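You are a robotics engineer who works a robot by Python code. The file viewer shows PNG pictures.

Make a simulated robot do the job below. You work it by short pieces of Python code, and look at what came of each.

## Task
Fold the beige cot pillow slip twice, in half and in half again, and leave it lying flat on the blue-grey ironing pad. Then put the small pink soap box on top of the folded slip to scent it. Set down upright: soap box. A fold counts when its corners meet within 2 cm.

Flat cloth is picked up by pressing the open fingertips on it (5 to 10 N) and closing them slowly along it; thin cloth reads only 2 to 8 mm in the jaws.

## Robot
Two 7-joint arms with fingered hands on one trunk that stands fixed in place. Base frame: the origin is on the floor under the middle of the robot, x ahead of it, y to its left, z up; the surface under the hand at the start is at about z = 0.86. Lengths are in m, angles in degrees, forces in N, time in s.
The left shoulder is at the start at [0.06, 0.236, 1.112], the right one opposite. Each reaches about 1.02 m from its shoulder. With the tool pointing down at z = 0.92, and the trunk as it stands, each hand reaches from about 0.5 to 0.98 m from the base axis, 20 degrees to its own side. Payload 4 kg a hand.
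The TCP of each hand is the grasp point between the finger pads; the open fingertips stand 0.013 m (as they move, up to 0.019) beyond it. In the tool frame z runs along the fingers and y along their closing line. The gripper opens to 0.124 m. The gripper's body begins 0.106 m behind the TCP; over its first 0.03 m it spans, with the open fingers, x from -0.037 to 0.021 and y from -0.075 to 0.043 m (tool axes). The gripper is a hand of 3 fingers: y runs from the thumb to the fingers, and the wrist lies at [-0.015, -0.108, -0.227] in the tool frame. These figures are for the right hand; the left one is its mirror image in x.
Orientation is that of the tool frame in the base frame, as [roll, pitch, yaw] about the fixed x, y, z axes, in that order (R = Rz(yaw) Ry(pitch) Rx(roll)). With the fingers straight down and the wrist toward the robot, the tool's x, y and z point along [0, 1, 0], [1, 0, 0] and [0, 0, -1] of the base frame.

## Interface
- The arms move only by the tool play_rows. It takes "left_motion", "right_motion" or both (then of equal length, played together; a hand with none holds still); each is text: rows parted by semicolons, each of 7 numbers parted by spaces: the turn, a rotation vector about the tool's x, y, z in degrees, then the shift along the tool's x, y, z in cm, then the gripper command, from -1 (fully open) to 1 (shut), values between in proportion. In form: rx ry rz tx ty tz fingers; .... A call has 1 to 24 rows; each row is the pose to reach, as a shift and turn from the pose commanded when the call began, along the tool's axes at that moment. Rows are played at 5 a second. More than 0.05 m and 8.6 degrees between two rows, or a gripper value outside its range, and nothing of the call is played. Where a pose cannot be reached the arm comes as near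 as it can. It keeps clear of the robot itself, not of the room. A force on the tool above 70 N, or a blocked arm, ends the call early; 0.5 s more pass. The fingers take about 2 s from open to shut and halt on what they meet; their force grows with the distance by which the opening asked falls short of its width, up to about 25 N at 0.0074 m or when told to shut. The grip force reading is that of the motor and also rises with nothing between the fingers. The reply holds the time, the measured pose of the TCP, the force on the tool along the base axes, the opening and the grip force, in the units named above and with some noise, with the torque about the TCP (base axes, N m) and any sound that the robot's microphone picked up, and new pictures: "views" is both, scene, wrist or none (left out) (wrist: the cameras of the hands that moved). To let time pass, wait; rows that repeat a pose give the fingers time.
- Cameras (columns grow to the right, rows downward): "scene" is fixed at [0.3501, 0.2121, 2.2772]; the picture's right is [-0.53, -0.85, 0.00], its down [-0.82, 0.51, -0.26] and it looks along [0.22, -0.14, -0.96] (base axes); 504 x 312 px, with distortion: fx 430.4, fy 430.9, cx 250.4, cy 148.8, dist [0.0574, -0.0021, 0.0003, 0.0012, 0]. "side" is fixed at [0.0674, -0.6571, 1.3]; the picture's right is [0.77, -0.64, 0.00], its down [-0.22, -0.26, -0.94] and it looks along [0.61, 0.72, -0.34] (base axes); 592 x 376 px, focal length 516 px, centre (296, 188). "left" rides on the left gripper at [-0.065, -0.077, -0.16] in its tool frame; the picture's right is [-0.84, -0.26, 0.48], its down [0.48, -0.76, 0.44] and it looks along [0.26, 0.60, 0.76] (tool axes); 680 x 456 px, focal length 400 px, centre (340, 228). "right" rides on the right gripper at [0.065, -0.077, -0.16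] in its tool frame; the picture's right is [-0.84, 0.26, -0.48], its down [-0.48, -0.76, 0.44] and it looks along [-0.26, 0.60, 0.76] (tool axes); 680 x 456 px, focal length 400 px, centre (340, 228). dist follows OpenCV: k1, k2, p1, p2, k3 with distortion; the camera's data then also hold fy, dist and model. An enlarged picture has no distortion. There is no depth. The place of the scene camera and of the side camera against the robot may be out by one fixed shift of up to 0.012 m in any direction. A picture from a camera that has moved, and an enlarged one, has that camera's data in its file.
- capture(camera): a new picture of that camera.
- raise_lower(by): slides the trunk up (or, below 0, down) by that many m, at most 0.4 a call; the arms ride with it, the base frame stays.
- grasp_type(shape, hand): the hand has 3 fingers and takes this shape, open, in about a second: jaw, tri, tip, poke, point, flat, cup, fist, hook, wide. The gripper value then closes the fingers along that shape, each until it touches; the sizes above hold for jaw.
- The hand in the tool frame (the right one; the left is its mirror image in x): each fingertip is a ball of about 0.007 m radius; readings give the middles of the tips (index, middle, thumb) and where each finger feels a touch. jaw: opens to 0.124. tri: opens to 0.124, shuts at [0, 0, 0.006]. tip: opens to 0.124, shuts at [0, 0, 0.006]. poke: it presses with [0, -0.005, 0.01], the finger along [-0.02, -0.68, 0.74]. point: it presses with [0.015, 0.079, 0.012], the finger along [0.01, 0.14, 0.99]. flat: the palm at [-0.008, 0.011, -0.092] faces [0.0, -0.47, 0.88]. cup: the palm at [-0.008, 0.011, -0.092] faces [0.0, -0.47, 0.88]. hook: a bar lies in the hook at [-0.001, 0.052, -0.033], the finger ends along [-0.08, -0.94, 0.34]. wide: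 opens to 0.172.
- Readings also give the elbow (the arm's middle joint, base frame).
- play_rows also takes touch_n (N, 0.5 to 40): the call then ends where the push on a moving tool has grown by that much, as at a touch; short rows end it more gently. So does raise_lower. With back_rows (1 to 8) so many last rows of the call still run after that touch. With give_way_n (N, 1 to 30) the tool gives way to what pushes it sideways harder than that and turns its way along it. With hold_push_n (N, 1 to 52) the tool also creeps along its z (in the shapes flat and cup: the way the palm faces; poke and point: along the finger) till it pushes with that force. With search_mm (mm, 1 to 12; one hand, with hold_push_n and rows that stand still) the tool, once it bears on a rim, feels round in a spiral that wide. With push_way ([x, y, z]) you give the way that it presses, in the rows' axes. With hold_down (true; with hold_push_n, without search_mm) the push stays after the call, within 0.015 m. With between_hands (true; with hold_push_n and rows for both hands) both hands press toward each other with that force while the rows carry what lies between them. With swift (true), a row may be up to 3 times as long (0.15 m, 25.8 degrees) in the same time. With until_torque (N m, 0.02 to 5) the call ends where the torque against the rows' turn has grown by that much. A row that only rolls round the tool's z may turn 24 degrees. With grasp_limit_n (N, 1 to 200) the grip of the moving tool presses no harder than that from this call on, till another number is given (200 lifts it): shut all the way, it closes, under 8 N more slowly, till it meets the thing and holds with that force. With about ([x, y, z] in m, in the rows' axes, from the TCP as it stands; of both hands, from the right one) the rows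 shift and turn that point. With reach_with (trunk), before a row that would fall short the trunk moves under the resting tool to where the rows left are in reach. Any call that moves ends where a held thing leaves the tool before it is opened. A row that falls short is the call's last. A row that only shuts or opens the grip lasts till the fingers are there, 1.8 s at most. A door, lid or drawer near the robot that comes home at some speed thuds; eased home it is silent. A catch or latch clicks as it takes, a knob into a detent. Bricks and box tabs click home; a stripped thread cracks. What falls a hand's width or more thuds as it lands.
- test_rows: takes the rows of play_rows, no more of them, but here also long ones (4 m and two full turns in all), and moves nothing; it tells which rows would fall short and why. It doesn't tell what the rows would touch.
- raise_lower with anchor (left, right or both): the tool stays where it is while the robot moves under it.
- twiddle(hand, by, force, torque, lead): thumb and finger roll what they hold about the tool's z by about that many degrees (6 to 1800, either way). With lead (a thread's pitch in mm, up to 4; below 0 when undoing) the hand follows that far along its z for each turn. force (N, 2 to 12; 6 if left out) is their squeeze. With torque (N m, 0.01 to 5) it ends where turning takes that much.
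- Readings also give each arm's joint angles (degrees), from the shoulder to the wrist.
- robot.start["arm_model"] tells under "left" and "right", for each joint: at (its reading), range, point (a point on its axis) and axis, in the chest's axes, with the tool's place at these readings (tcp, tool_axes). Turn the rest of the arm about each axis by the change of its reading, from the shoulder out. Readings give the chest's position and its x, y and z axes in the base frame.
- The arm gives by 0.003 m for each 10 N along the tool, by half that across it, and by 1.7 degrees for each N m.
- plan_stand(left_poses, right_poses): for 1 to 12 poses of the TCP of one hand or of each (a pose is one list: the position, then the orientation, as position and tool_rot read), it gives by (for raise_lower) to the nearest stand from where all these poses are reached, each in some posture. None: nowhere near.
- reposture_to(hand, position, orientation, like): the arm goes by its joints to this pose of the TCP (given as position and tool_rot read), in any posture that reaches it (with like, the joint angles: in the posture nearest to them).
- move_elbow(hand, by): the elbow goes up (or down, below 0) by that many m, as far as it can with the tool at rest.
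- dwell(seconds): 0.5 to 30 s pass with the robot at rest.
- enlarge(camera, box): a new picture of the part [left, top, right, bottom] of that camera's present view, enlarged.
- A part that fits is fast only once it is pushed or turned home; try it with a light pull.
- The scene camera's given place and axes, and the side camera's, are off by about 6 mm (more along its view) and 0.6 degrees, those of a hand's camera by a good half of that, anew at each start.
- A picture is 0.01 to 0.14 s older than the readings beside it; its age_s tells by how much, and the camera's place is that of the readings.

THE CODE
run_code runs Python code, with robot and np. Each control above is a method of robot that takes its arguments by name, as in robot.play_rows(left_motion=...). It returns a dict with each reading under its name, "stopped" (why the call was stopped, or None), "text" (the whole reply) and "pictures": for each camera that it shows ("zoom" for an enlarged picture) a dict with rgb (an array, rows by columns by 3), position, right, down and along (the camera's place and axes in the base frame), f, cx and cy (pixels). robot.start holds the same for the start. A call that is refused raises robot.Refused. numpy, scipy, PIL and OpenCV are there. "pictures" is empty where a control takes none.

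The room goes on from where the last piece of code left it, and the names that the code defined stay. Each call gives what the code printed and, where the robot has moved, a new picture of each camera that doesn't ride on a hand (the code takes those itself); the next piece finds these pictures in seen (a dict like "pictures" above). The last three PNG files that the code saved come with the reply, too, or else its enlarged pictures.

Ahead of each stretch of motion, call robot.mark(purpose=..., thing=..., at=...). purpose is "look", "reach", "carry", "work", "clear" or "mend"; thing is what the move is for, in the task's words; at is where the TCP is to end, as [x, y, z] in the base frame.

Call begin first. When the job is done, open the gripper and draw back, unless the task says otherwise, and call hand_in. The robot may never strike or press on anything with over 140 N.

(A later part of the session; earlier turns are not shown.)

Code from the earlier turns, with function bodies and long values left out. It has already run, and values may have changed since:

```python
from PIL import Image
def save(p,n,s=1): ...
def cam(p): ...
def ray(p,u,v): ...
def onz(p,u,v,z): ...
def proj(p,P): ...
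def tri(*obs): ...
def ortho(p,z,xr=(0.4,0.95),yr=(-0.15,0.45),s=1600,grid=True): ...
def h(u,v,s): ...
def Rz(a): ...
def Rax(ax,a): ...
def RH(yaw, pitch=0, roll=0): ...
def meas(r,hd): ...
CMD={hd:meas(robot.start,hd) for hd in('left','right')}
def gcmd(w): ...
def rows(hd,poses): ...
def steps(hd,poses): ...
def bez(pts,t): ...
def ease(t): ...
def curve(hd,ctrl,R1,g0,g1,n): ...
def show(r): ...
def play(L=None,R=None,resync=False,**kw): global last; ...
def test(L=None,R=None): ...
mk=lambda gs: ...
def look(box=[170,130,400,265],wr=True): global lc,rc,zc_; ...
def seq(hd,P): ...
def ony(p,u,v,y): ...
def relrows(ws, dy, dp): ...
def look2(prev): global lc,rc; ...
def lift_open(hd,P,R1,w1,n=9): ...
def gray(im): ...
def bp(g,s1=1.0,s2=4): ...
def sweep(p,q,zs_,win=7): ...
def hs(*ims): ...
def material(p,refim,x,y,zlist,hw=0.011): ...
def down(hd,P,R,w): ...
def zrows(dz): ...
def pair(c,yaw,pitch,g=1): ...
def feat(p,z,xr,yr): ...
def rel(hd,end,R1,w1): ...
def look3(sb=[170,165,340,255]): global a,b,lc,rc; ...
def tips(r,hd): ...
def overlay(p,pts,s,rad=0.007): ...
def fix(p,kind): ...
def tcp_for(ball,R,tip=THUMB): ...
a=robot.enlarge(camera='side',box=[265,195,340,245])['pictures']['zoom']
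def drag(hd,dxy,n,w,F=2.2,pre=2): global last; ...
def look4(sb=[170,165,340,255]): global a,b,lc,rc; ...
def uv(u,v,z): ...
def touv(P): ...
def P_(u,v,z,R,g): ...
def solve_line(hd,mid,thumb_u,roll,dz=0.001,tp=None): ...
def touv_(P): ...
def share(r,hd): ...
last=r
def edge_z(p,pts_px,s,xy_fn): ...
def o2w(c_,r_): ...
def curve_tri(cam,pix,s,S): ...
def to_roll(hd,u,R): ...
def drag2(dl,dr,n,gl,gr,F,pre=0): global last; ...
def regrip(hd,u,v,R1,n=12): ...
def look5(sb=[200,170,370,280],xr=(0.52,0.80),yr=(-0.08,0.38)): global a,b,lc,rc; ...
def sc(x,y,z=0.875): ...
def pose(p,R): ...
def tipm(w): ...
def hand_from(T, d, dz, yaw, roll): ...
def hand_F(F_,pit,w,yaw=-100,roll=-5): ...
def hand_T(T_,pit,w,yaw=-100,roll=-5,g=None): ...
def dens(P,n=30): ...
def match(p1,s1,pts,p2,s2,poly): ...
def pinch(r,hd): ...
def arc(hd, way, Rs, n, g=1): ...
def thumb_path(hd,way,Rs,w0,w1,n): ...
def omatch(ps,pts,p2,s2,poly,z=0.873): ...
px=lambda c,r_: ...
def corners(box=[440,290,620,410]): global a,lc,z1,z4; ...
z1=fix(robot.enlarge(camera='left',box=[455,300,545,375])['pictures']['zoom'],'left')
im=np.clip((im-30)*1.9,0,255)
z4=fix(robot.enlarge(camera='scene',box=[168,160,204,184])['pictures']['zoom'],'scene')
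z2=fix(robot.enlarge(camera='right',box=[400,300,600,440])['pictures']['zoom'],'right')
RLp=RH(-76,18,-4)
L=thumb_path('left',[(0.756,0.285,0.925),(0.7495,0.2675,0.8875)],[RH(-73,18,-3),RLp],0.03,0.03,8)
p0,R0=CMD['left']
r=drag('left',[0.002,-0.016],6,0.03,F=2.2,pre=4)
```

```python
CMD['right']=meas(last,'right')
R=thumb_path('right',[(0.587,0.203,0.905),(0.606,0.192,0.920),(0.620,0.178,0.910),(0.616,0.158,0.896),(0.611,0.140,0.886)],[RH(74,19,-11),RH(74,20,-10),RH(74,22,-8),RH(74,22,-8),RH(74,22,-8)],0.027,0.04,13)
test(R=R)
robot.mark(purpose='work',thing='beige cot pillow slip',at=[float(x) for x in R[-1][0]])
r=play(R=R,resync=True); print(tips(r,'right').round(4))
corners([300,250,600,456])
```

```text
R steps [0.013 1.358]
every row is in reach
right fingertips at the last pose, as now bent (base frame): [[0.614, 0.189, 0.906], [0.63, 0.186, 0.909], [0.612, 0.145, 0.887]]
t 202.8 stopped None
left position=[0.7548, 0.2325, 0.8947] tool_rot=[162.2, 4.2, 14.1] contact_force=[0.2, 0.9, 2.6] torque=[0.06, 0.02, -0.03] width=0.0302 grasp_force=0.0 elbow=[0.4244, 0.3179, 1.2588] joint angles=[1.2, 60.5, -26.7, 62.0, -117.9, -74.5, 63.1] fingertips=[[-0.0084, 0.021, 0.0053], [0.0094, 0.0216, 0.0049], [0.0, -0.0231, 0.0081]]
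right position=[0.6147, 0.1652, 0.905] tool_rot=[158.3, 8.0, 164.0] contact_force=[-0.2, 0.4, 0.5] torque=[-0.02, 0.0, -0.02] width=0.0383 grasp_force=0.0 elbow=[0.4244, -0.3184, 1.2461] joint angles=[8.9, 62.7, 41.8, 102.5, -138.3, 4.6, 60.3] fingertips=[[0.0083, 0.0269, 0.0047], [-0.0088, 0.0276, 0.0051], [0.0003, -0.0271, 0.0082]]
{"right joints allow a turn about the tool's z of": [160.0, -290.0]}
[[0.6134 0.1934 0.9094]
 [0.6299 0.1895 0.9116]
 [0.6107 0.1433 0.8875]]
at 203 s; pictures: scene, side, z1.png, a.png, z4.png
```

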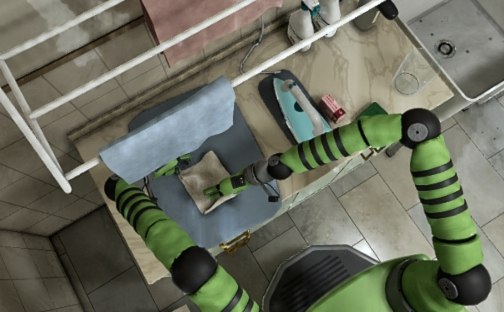

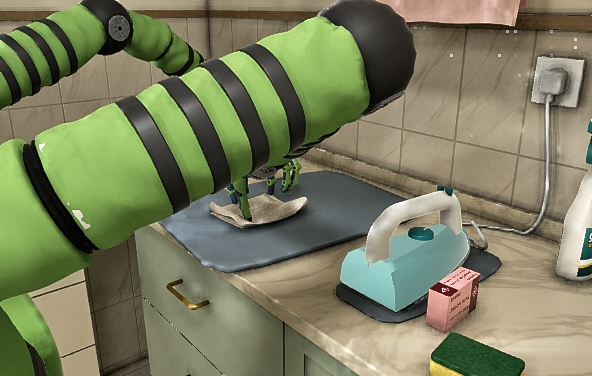

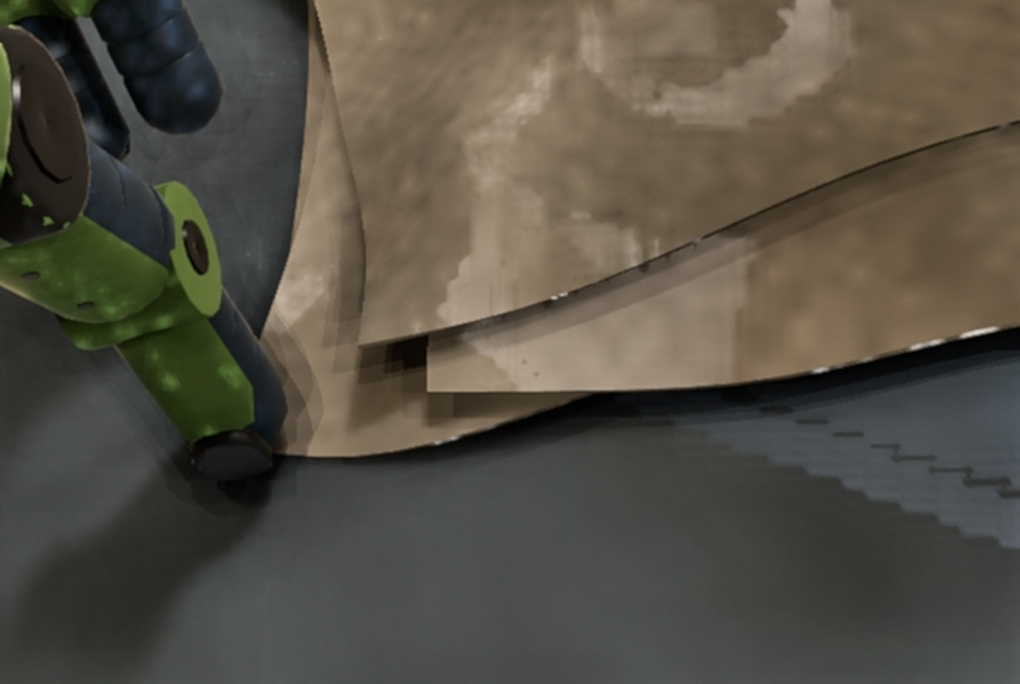

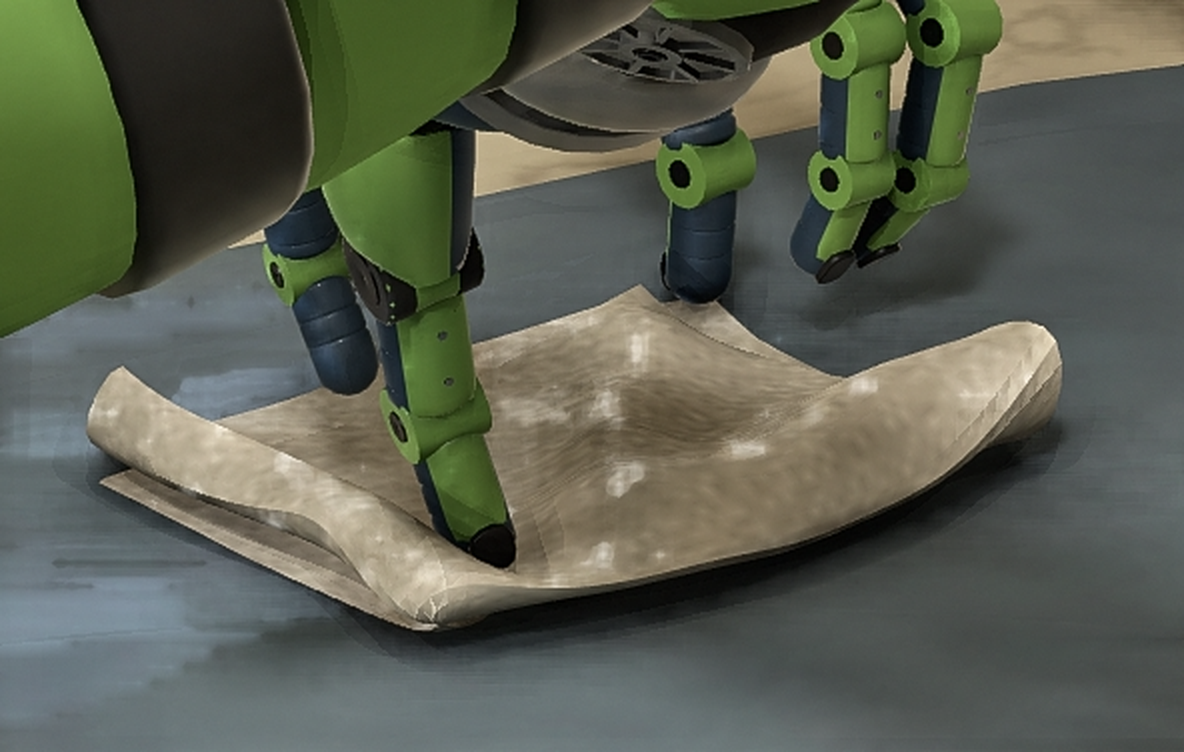

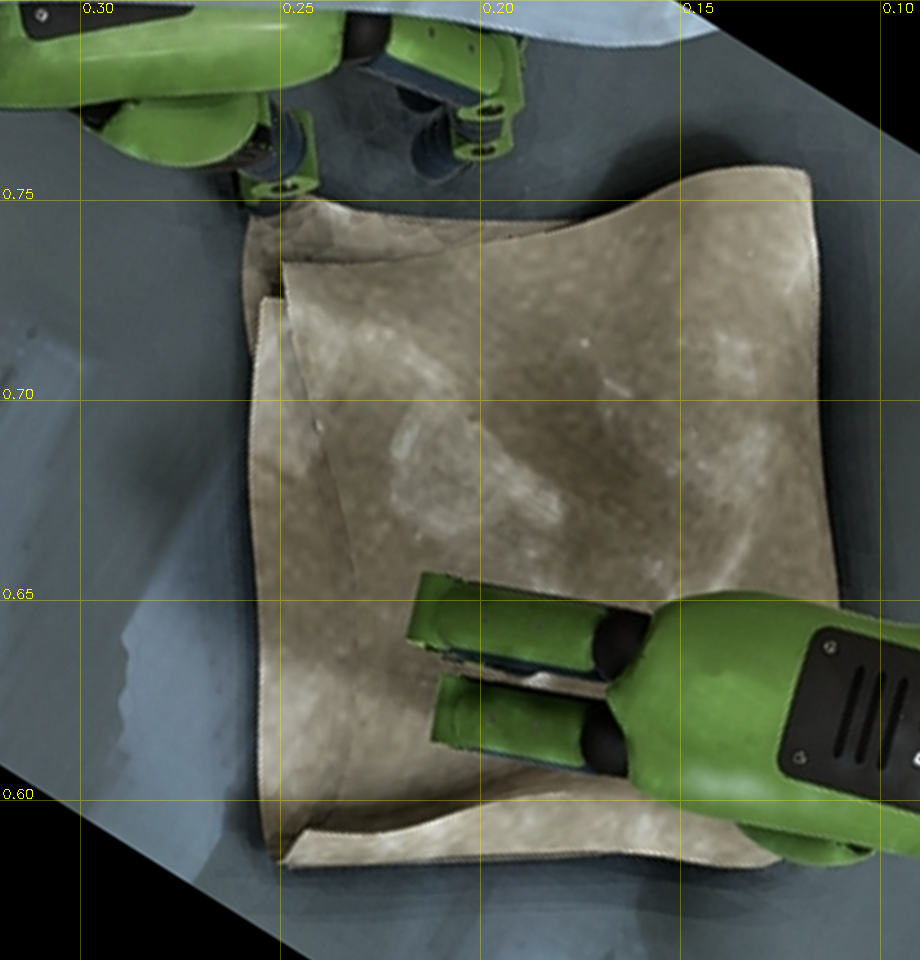

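```python
CMD['left']=meas(last,'left'); q0,Rq=CMD['right']
L=thumb_path('left',[(0.748,0.252,0.896),(0.725,0.251,0.903),(0.702,0.2485,0.889)],[RLp]*3,0.03,0.03,7)
R=[(q0+np.array([0,-0.002,-0.0052])*min(1,(i+1)/3),Rq,gcmd(0.04)) for i in range(7)]
robot.mark(purpose='work',thing='beige cot pillow slip',at=[float(x) for x in L[-1][0]+[0.020,0,-0.007]])
r=play(L,R,resync=True); print(tips(r,'left').round(4),tips(r,'right').round(4))
corners([200,250,560,456])
```

```text
t 204.9 stopped None
left position=[0.7115, 0.23, 0.9032] tool_rot=[161.7, 3.9, 14.1] contact_force=[0.7, 0.8, 0.2] torque=[0.0, 0.03, 0.03] width=0.0298 grasp_force=0.0 elbow=[0.4003, 0.3187, 1.3052] joint angles=[-1.0, 53.3, -27.0, 76.2, -117.3, -71.1, 56.4] fingertips=[[-0.0084, 0.021, 0.0053], [0.0094, 0.0216, 0.0049], [0.0, -0.0231, 0.0081]]
right position=[0.6153, 0.1626, 0.8979] tool_rot=[158.3, 7.9, 164.1] contact_force=[-0.4, 0.2, 3.9] torque=[-0.07, 0.0, 0.04] width=0.04 grasp_force=0.0 elbow=[0.4293, -0.3188, 1.2413] joint angles=[9.3, 63.3, 41.9, 102.5, -138.5, 4.7, 59.9] fingertips=[[0.0083, 0.0269, 0.0047], [-0.0088, 0.0276, 0.0051], [0.0, -0.0279, 0.0079]]
{"left joints allow a turn about the tool's z of": [260.0, -90.0], "right joints allow a turn about the tool's z of": [160.0, -290.0]}
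[[0.7087 0.207  0.9053]
 [0.7261 0.2109 0.9047]
 [0.7058 0.2486 0.8883]] [[0.614  0.1908 0.9023]
 [0.6305 0.1869 0.9045]
 [0.6113 0.1398 0.8804]]
at 205 s; pictures: scene, side, z1.png, a.png, z4.png
```

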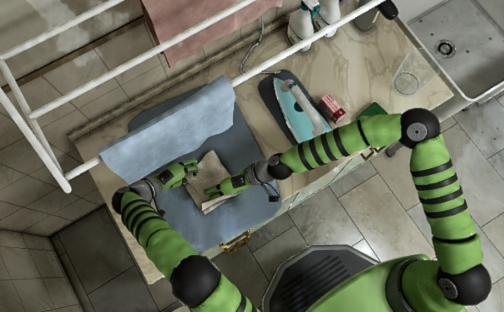

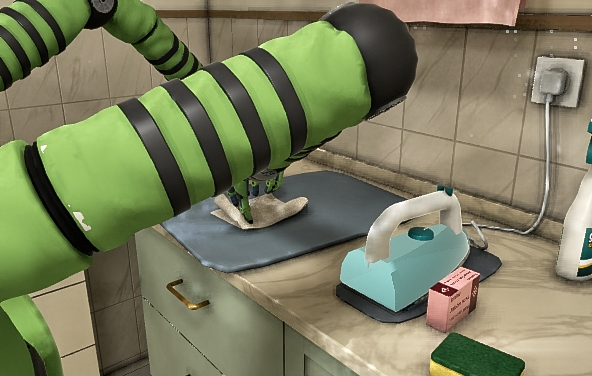

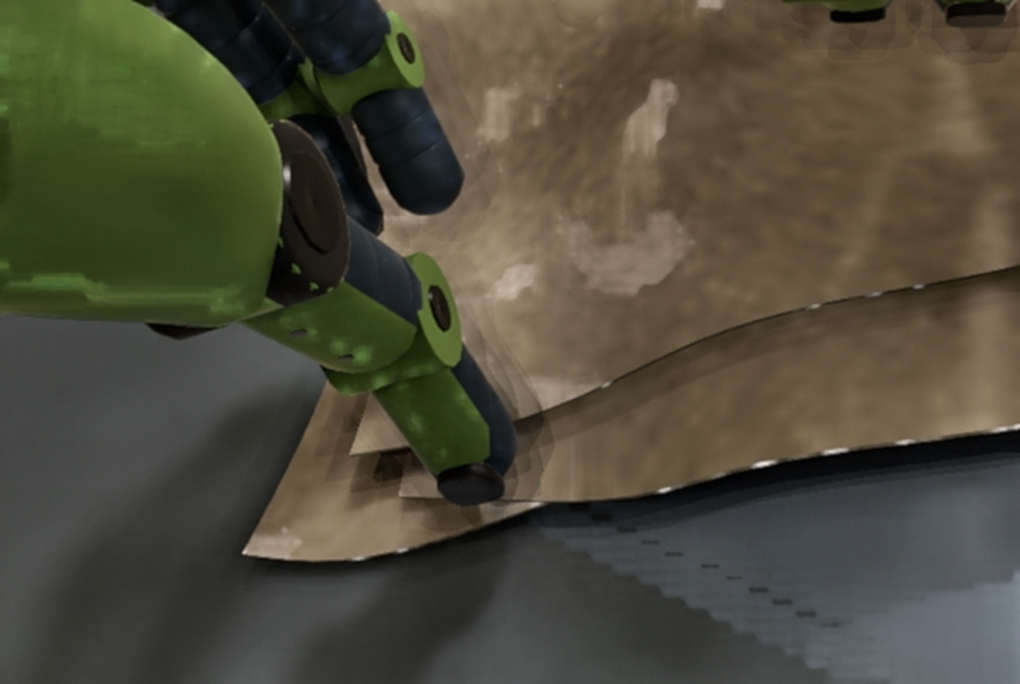

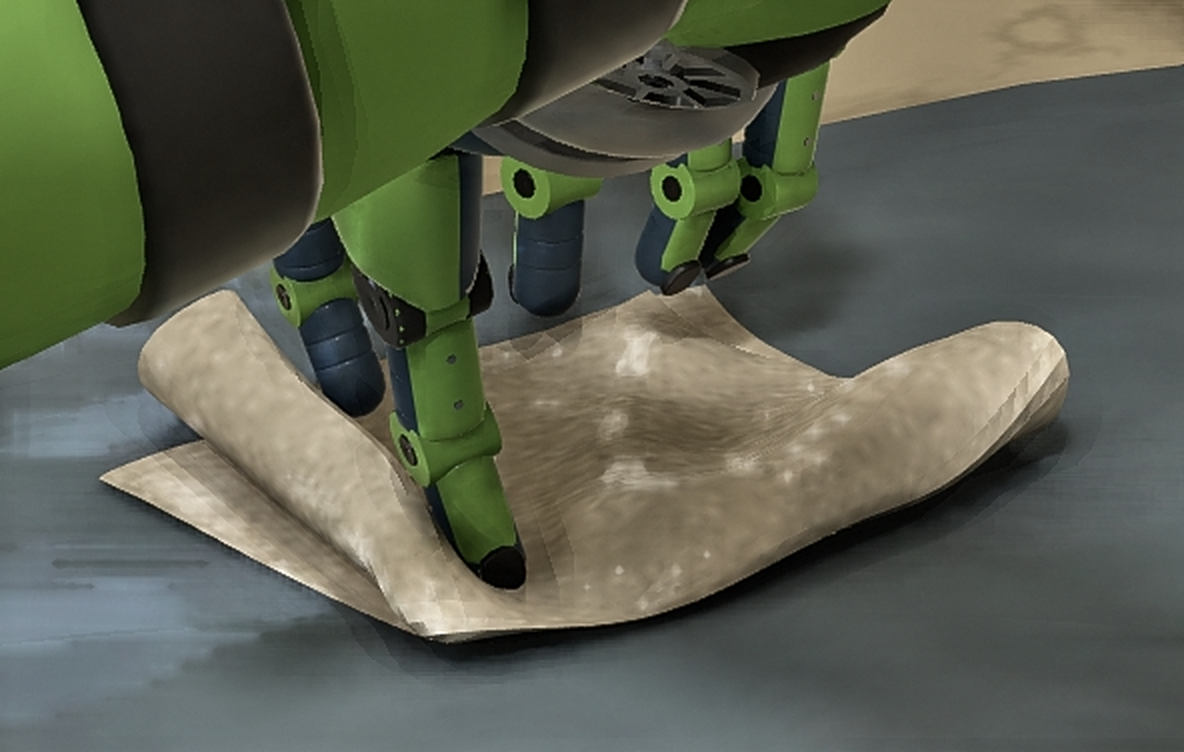

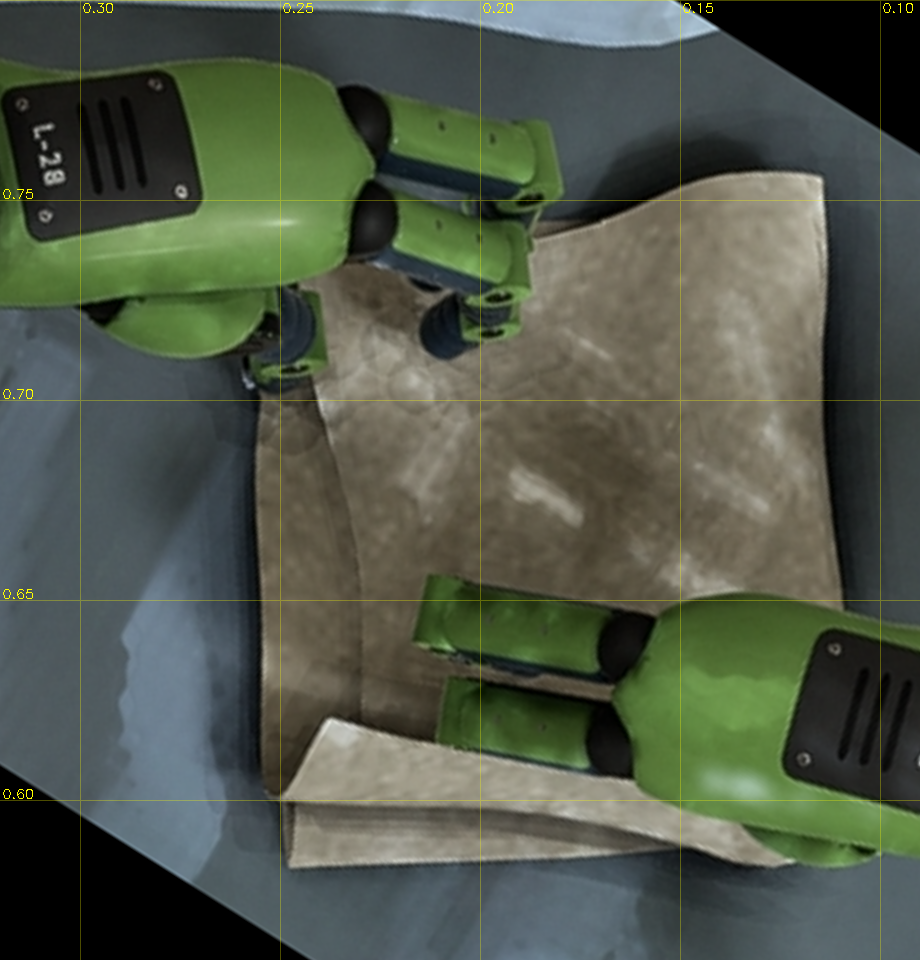

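```python
print('TL',onz(z1,*h(243,553,1.5),0.8725),onz(z1,*h(243,553,1.5),0.875),'BR',onz(z1,*h(350,454,1.5),0.881),'TR',onz(z1,*h(399,496,1.5),0.879))
for uv_ in [(280,490),(325,390),(330,560),(430,545),(540,505)]: print(onz(z1,*h(*uv_,1.5),0.874).round(4))
```

```text
TL [0.75624697 0.25415938 0.8725    ] [0.7542221  0.25542259 0.875     ] BR [0.73081192 0.24320539 0.881     ] TR [0.72115549 0.2508853  0.879     ]
[0.7497 0.244  0.874 ]
[0.7438 0.2248 0.874 ]
[0.7363 0.2579 0.874 ]
[0.7173 0.2572 0.874 ]
[0.6981 0.2527 0.874 ]
at 205 s; pictures: none, as the robot has not moved
```

```python
q0,Rq=CMD['right']; p0,R0=CMD['left']
R=curve('right',[q0+[0,0,0.03],q0+[-0.02,-0.02,0.055]],RH(60,18,-5),gcmd(0.04),gcmd(0.04),5)
L=[(p0+np.array([-0.004,-0.002,-0.003])*min(1,(i+1)/4),R0,gcmd(0.03)) for i in range(5)]
robot.mark(purpose='work',thing='beige cot pillow slip',at=[float(x) for x in L[-1][0]+[0.023,0,-0.004]])
r=play(L,R,resync=True); print(tips(r,'left').round(4))
corners([200,250,560,456])
```

```text
t 206.7 stopped None
left position=[0.7058, 0.2271, 0.8976] tool_rot=[161.7, 4.0, 14.0] contact_force=[0.1, 0.5, 0.1] torque=[-0.01, 0.01, -0.02] width=0.0298 grasp_force=0.0 elbow=[0.3991, 0.3167, 1.3065] joint angles=[-1.1, 53.1, -27.0, 77.6, -117.1, -70.5, 55.4] fingertips=[[-0.0084, 0.021, 0.0053], [0.0094, 0.0216, 0.0049], [0.0, -0.0231, 0.0081]]
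right position=[0.595, 0.1422, 0.9522] tool_rot=[161.9, 5.0, 150.1] contact_force=[0.5, 0.0, -0.5] torque=[0.02, 0.0, 0.01] width=0.0401 grasp_force=0.0 elbow=[0.4009, -0.3267, 1.3006] joint angles=[8.4, 54.6, 45.5, 111.1, -131.9, 19.5, 70.9] fingertips=[[0.0083, 0.0269, 0.0047], [-0.0088, 0.0276, 0.0051], [0.0, -0.0279, 0.0079]]
{"left joints allow a turn about the tool's z of": [260.0, -90.0], "right joints allow a turn about the tool's z of": [140.0, -310.0]}
[[0.703  0.2041 0.8997]
 [0.7204 0.208  0.8991]
 [0.7001 0.2457 0.8827]]
at 207 s; pictures: scene, side, z1.png, a.png, z4.png
```

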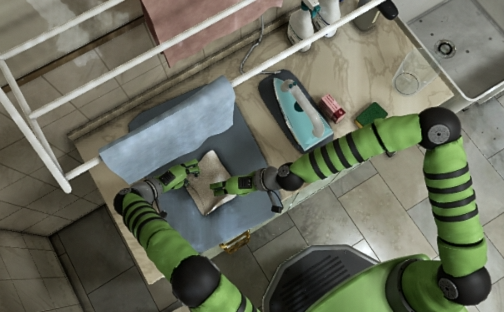

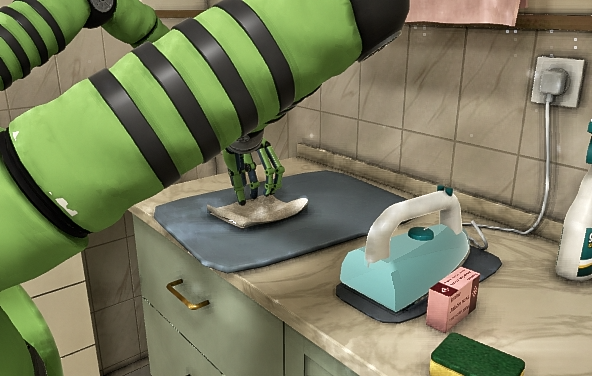

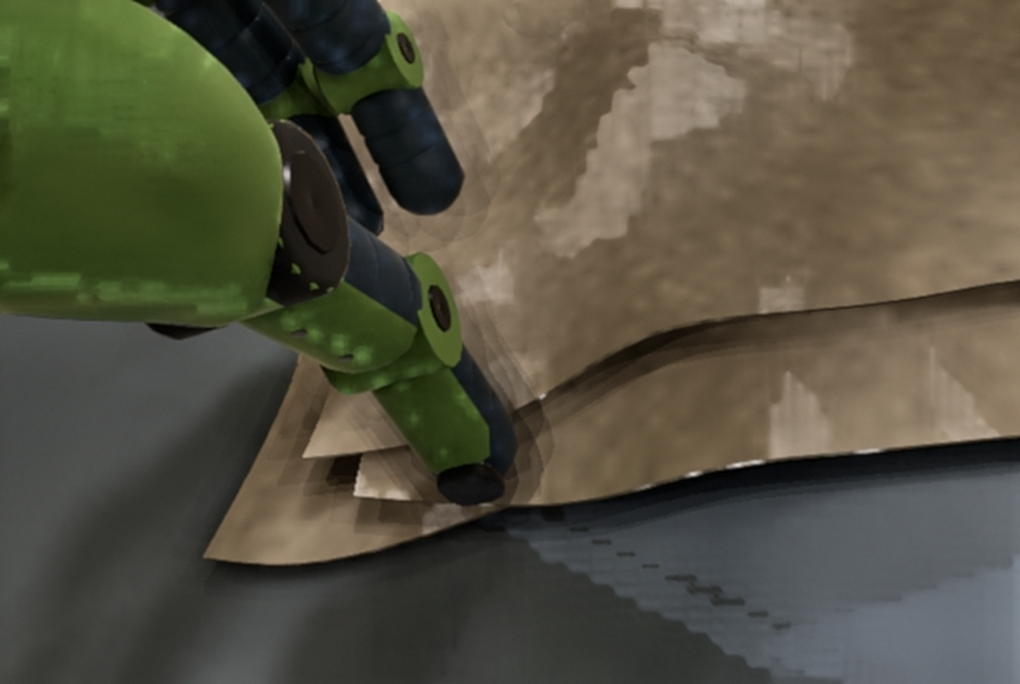

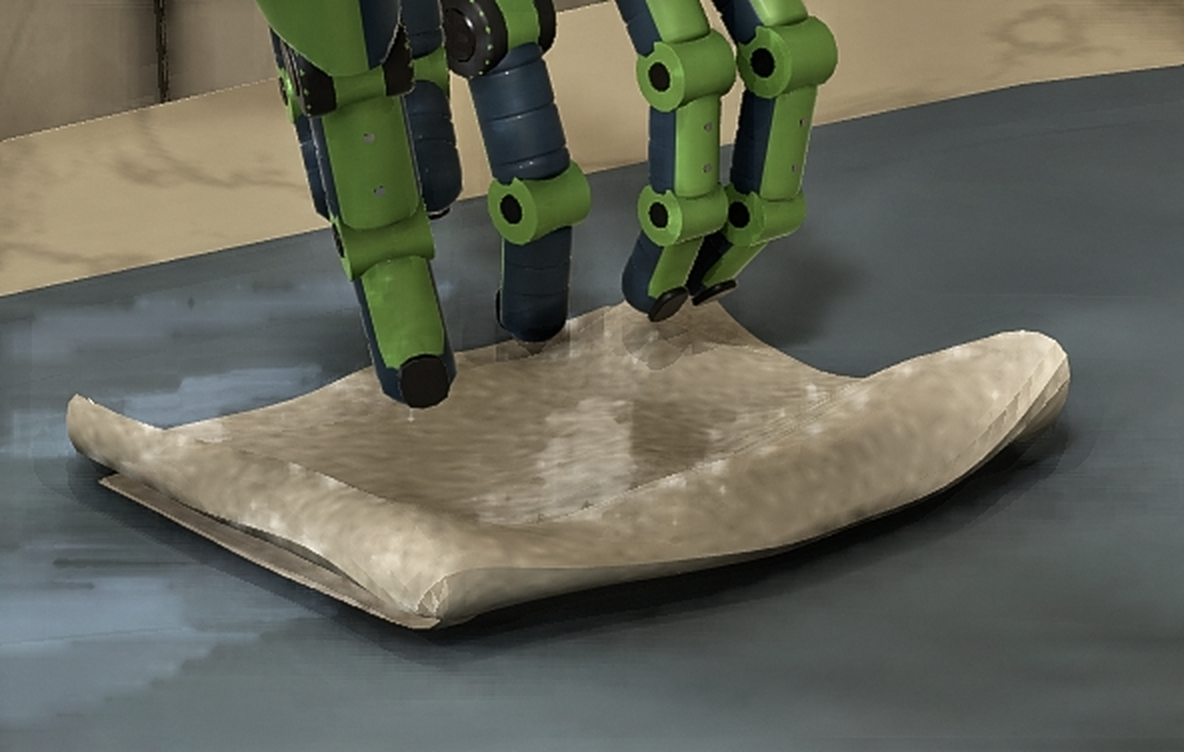

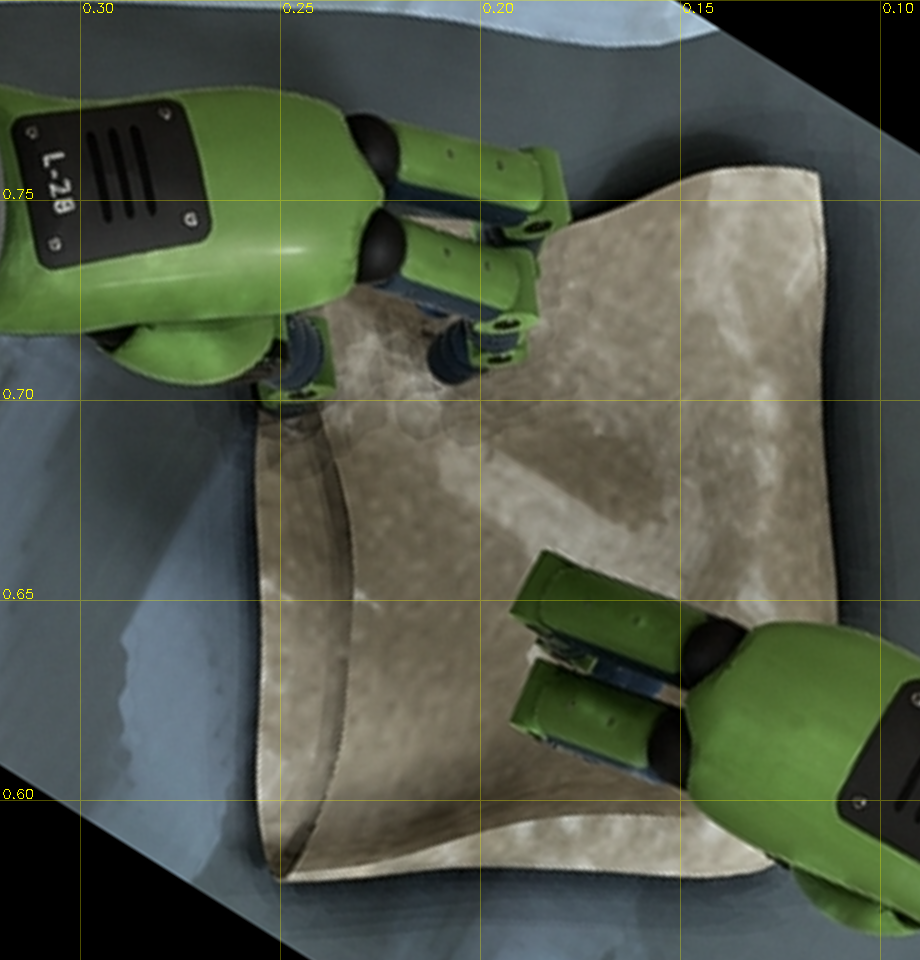

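```python
print('TL',onz(z1,*h(204,557,1.5),0.8725),'BR',onz(z1,*h(303,457,1.5),0.881),'TR',onz(z1,*h(354,495,1.5),0.879))
r=drag('left',[0.023,0.0],7,0.03,F=1.8,pre=3)
corners([200,250,560,456])
```

```text
TL [0.75594679 0.25394629 0.8725    ] BR [0.73199051 0.24271692 0.881     ] TR [0.72166822 0.24977876 0.879     ]
t 209.1 stopped None
left position=[0.7275, 0.2275, 0.8963] tool_rot=[161.8, 4.0, 14.0] contact_force=[-1.5, 0.8, 3.0] torque=[0.08, 0.03, 0.05] width=0.0303 grasp_force=0.0 elbow=[0.4102, 0.3145, 1.2854] joint angles=[-0.3, 56.4, -26.9, 71.1, -117.2, -72.1, 58.5] fingertips=[[-0.0084, 0.021, 0.0053], [0.0094, 0.0216, 0.0049], [0.001, -0.0234, 0.0078]]
right position=[0.5952, 0.142, 0.9524] tool_rot=[162.0, 5.2, 150.1] contact_force=[0.3, -0.8, 0.4] torque=[0.0, 0.01, 0.02] width=0.0401 grasp_force=0.2 elbow=[0.4009, -0.3267, 1.3006] joint angles=[8.4, 54.6, 45.5, 111.0, -131.8, 19.4, 70.8] fingertips=[[0.0083, 0.0269, 0.0047], [-0.0088, 0.0276, 0.0051], [0.0, -0.0279, 0.0079]]
{"left joints allow a turn about the tool's z of": [70.0, -90.0]}
[[0.7247 0.2045 0.8984]
 [0.7421 0.2084 0.8977]
 [0.7227 0.2467 0.8815]]
at 209 s; pictures: scene, side, z1.png, a.png, z4.png
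```

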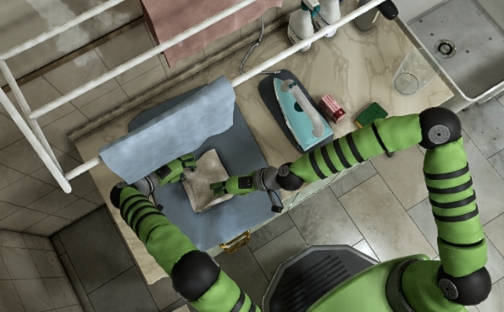

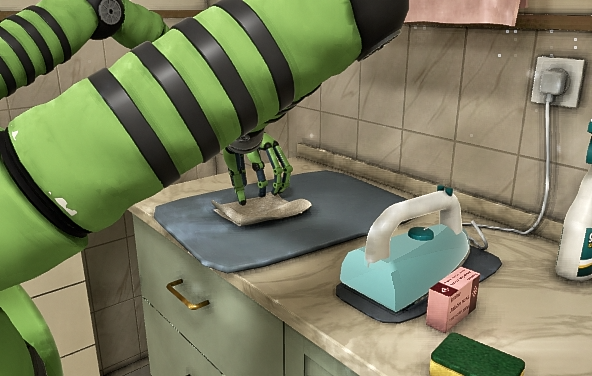

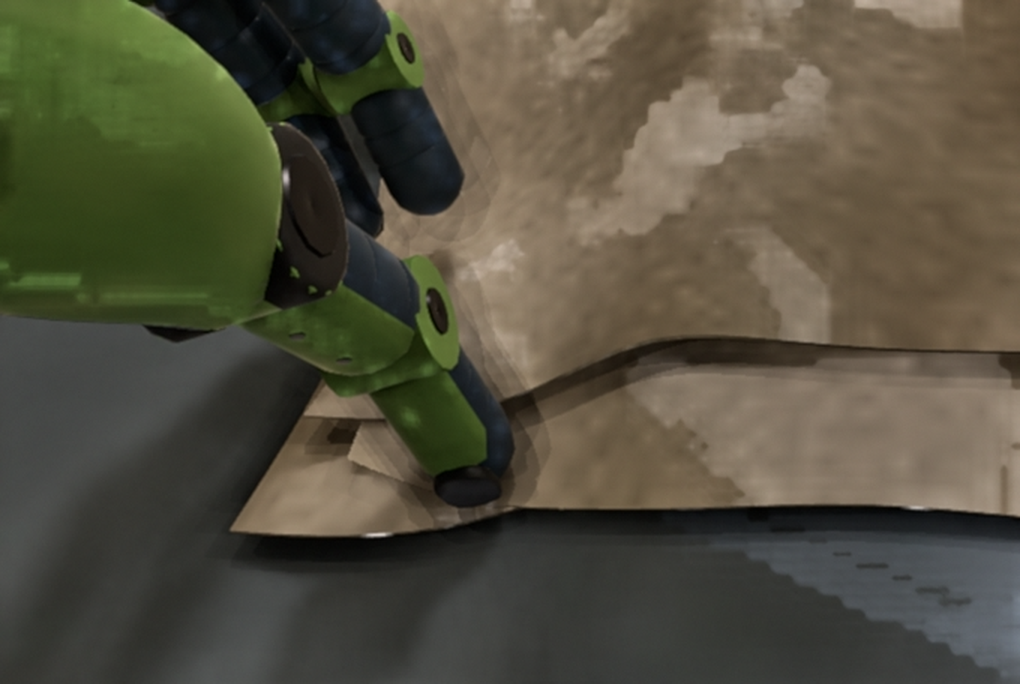

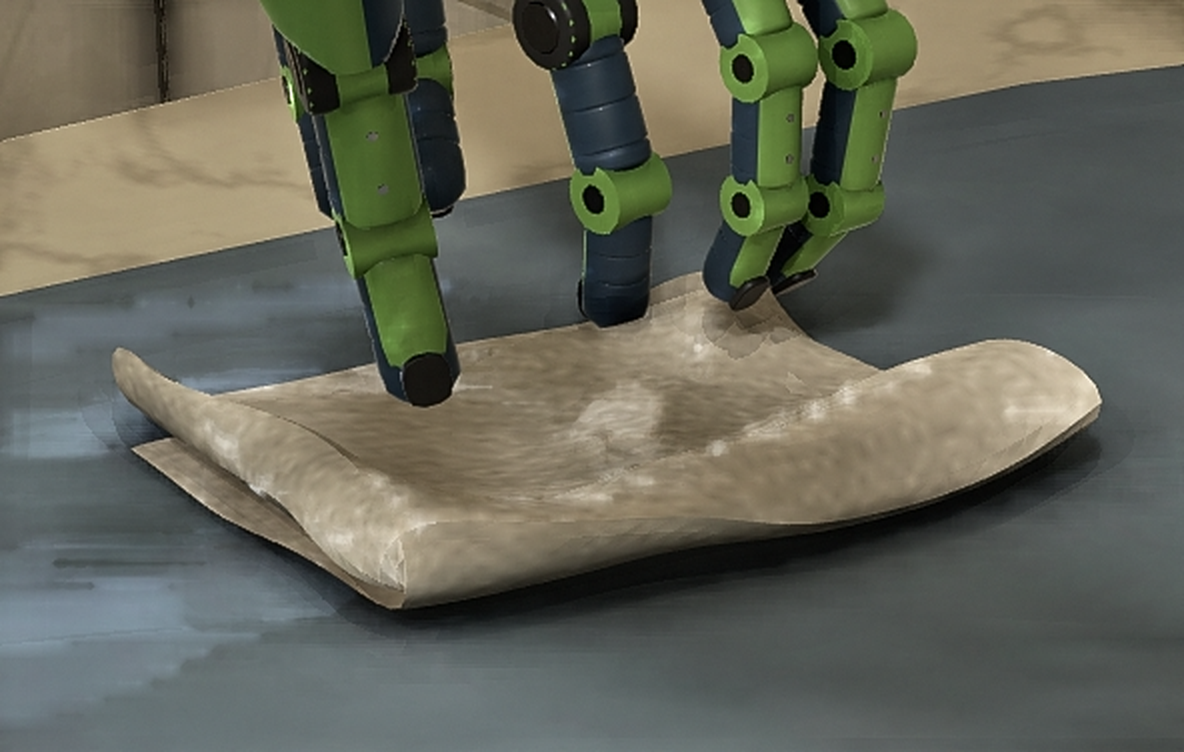

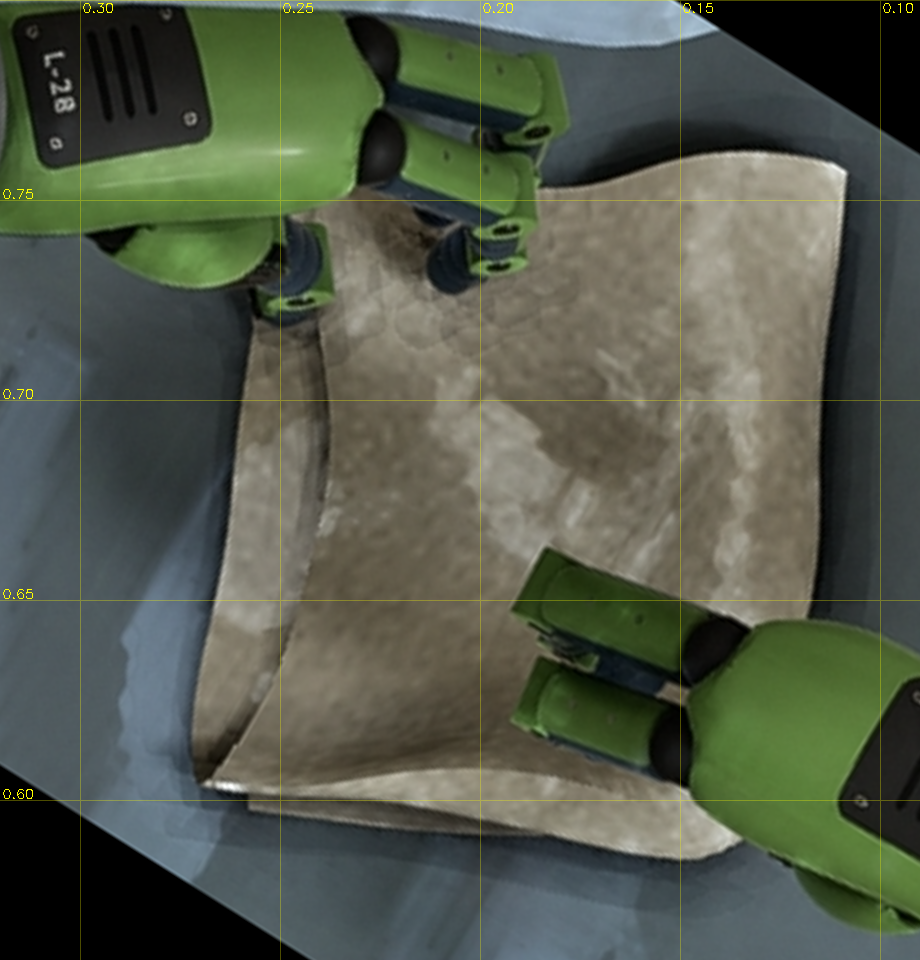

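```python
print('TL',onz(z1,*h(232,531,1.5),0.874),'BR',onz(z1,*h(303,417,1.5),0.881),'TR',onz(z1,*h(349,460,1.5),0.879))
print('V',onz(a,*h(403,607,2),0.873),'CL',onz(a,*h(132,449,2),0.873))
z2=fix(robot.enlarge(camera='right',box=[150,256,450,456])['pictures']['zoom'],'right'); save(z2,'z2.png',1.5)
z3=fix(robot.enlarge(camera='side',box=[210,195,270,233])['pictures']['zoom'],'side'); save(z3,'z3.png',2)
```

```text
TL [0.77213284 0.25178715 0.874     ] BR [0.75628897 0.23645403 0.881     ] TR [0.7466001  0.24471184 0.879     ]
V [0.59484915 0.14630444 0.873     ] CL [0.59759895 0.25579338 0.873     ]
at 209 s; pictures: z2.png, z3.png
```

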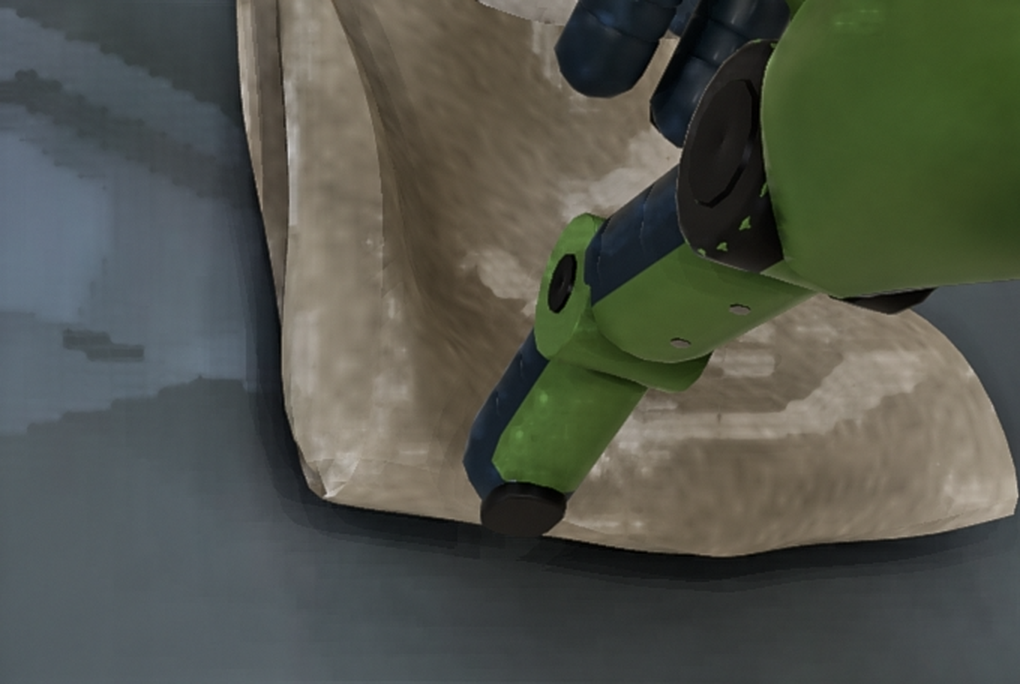

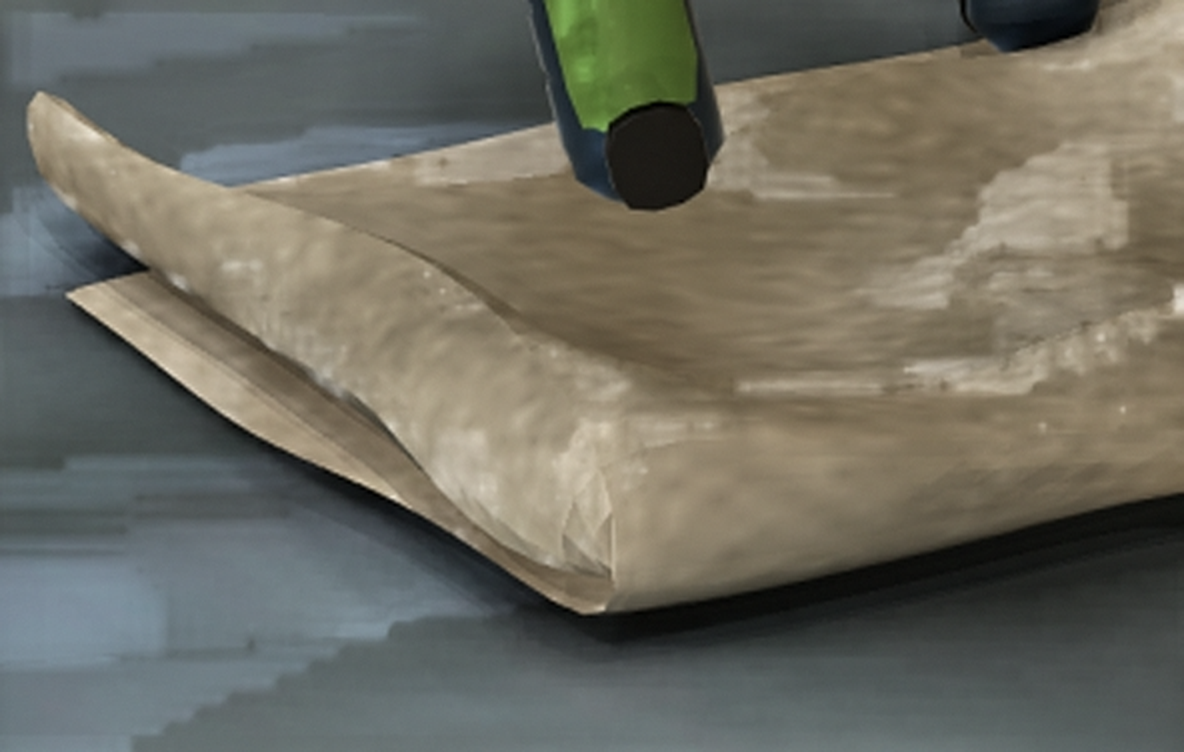

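```python
corners([200,250,560,456])
print(CMD)
```

```text
{'left': (array([0.7275, 0.2275, 0.8963]), array([[ 0.96793213,  0.25095924,  0.01126236],
       [ 0.24133259, -0.91648298, -0.3190886 ],
       [-0.06975647,  0.31157409, -0.94765797]])), 'right': (array([0.595 , 0.1422, 0.9522]), array([[-0.86359795,  0.45034727,  0.22668464],
       [ 0.49659084,  0.83749667,  0.22802821],
       [-0.08715574,  0.30949421, -0.94689873]]))}
at 209 s; pictures: z1.png, a.png, z4.png
```

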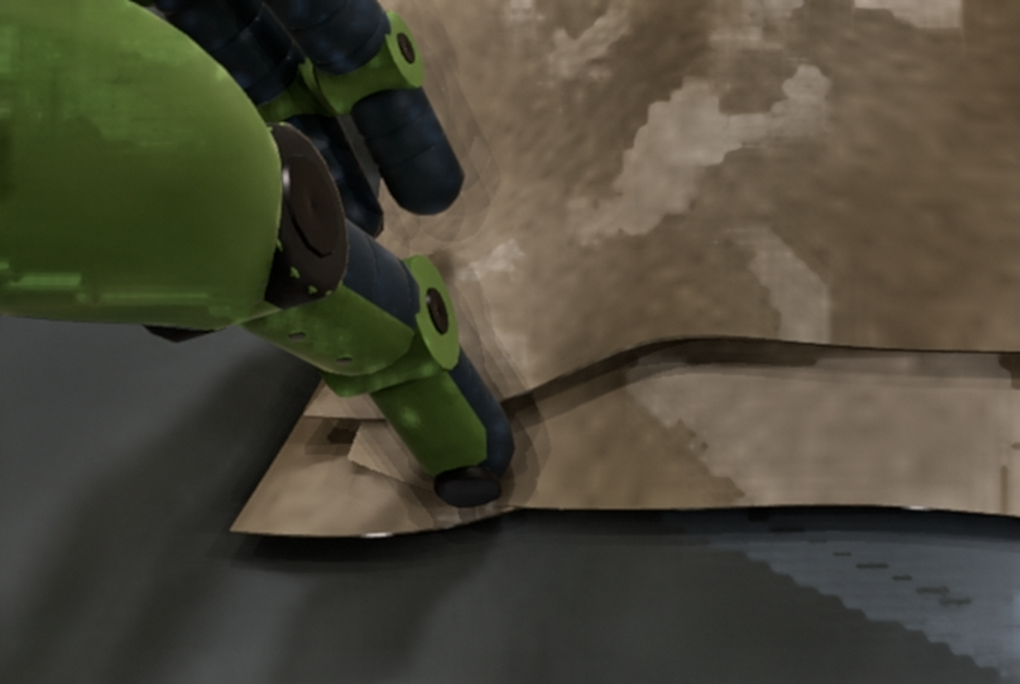

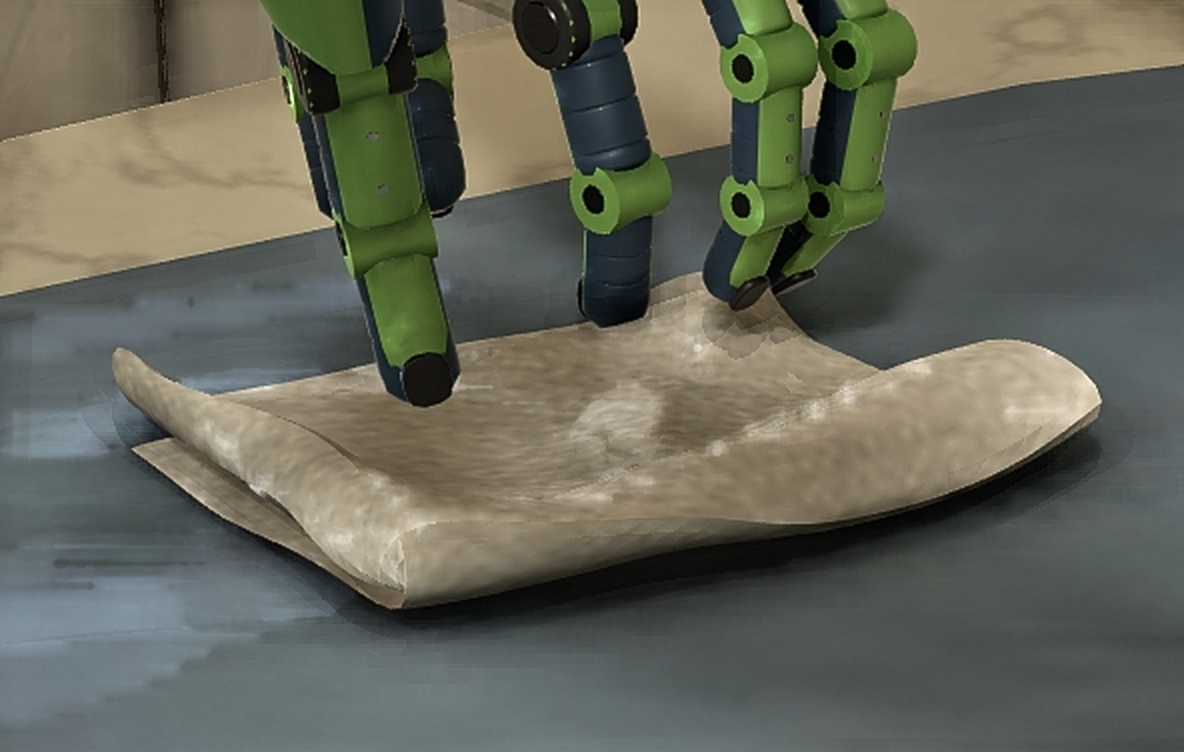

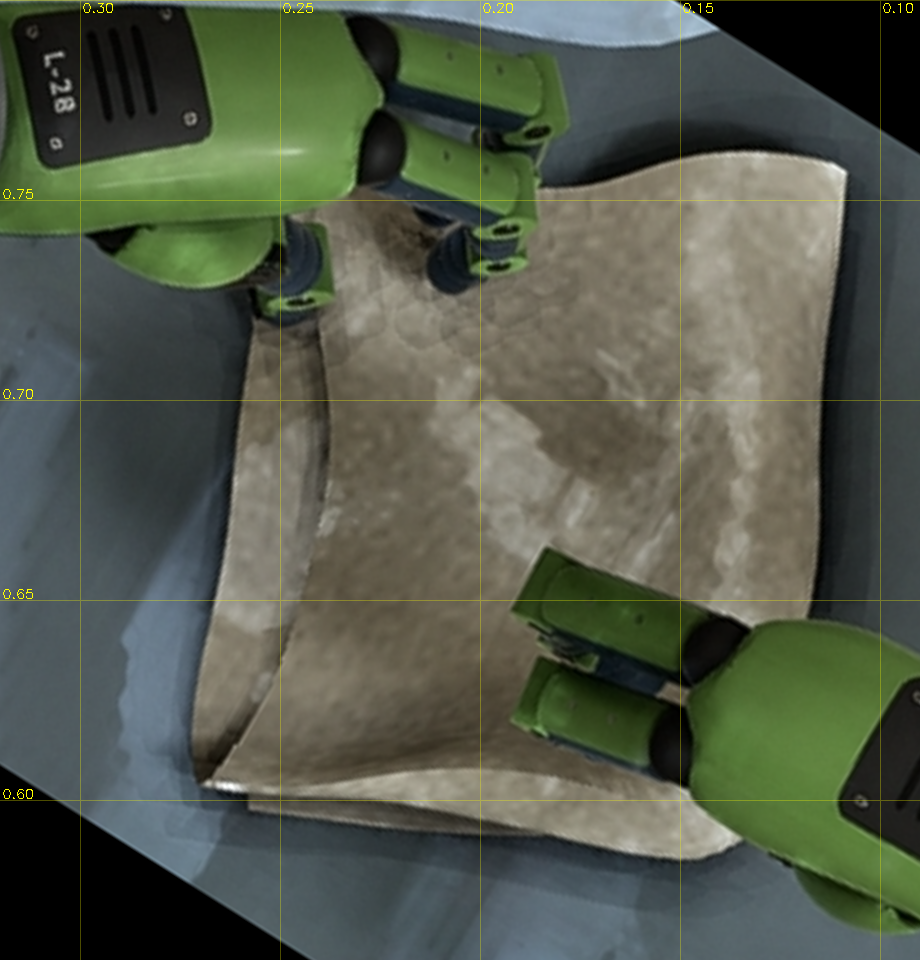

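```python
robot.mark(purpose='work',thing='beige cot pillow slip',at=[0.619,0.171,0.897])
CMD['right']=meas(last,'right')
Rr=RH(60,18,-5)
P=thumb_path('right',[(0.599,0.142,0.908),(0.604,0.148,0.8835)],[Rr,Rr],0.04,0.04,7)
r=play(R=P+[P[-1]]*2)
print(tips(r,'right').round(4), tips(r,'left').round(4))
corners([200,250,560,456])
```

```text
t 211.1 stopped None
left position=[0.7277, 0.2276, 0.8963] tool_rot=[161.9, 3.9, 14.0] contact_force=[0.4, -0.8, 3.0] torque=[0.03, 0.03, 0.01] width=0.0302 grasp_force=0.0 elbow=[0.4102, 0.3145, 1.2854] joint angles=[-0.3, 56.4, -26.9, 71.1, -117.1, -72.1, 58.4] fingertips=[[-0.0084, 0.021, 0.0053], [0.0094, 0.0216, 0.0049], [0.0001, -0.0231, 0.0079]]
right position=[0.6132, 0.1699, 0.9046] tool_rot=[162.0, 5.1, 150.1] contact_force=[-1.1, 0.8, 7.6] torque=[-0.23, 0.15, -0.02] width=0.039 grasp_force=0.0 elbow=[0.4274, -0.3054, 1.2497] joint angles=[6.9, 63.5, 44.7, 105.0, -135.6, 21.5, 69.4] fingertips=[[0.0083, 0.0269, 0.0047], [-0.0088, 0.0276, 0.0051], [0.0004, -0.0269, 0.0077]]
{'left_mean force': [-0.03, 0.17, 2.45], 'right_mean force': [-0.79, 0.72, 7.61], "right joints allow a turn about the tool's z of": [150.0, -310.0]}
[[0.6192 0.1976 0.9077]
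 [0.6344 0.1898 0.909 ]
 [0.6025 0.1493 0.889 ]] [[0.7249 0.2046 0.8984]
 [0.7423 0.2085 0.8977]
 [0.7221 0.2463 0.8816]]
at 212 s; pictures: scene, side, z1.png, a.png, z4.png
```

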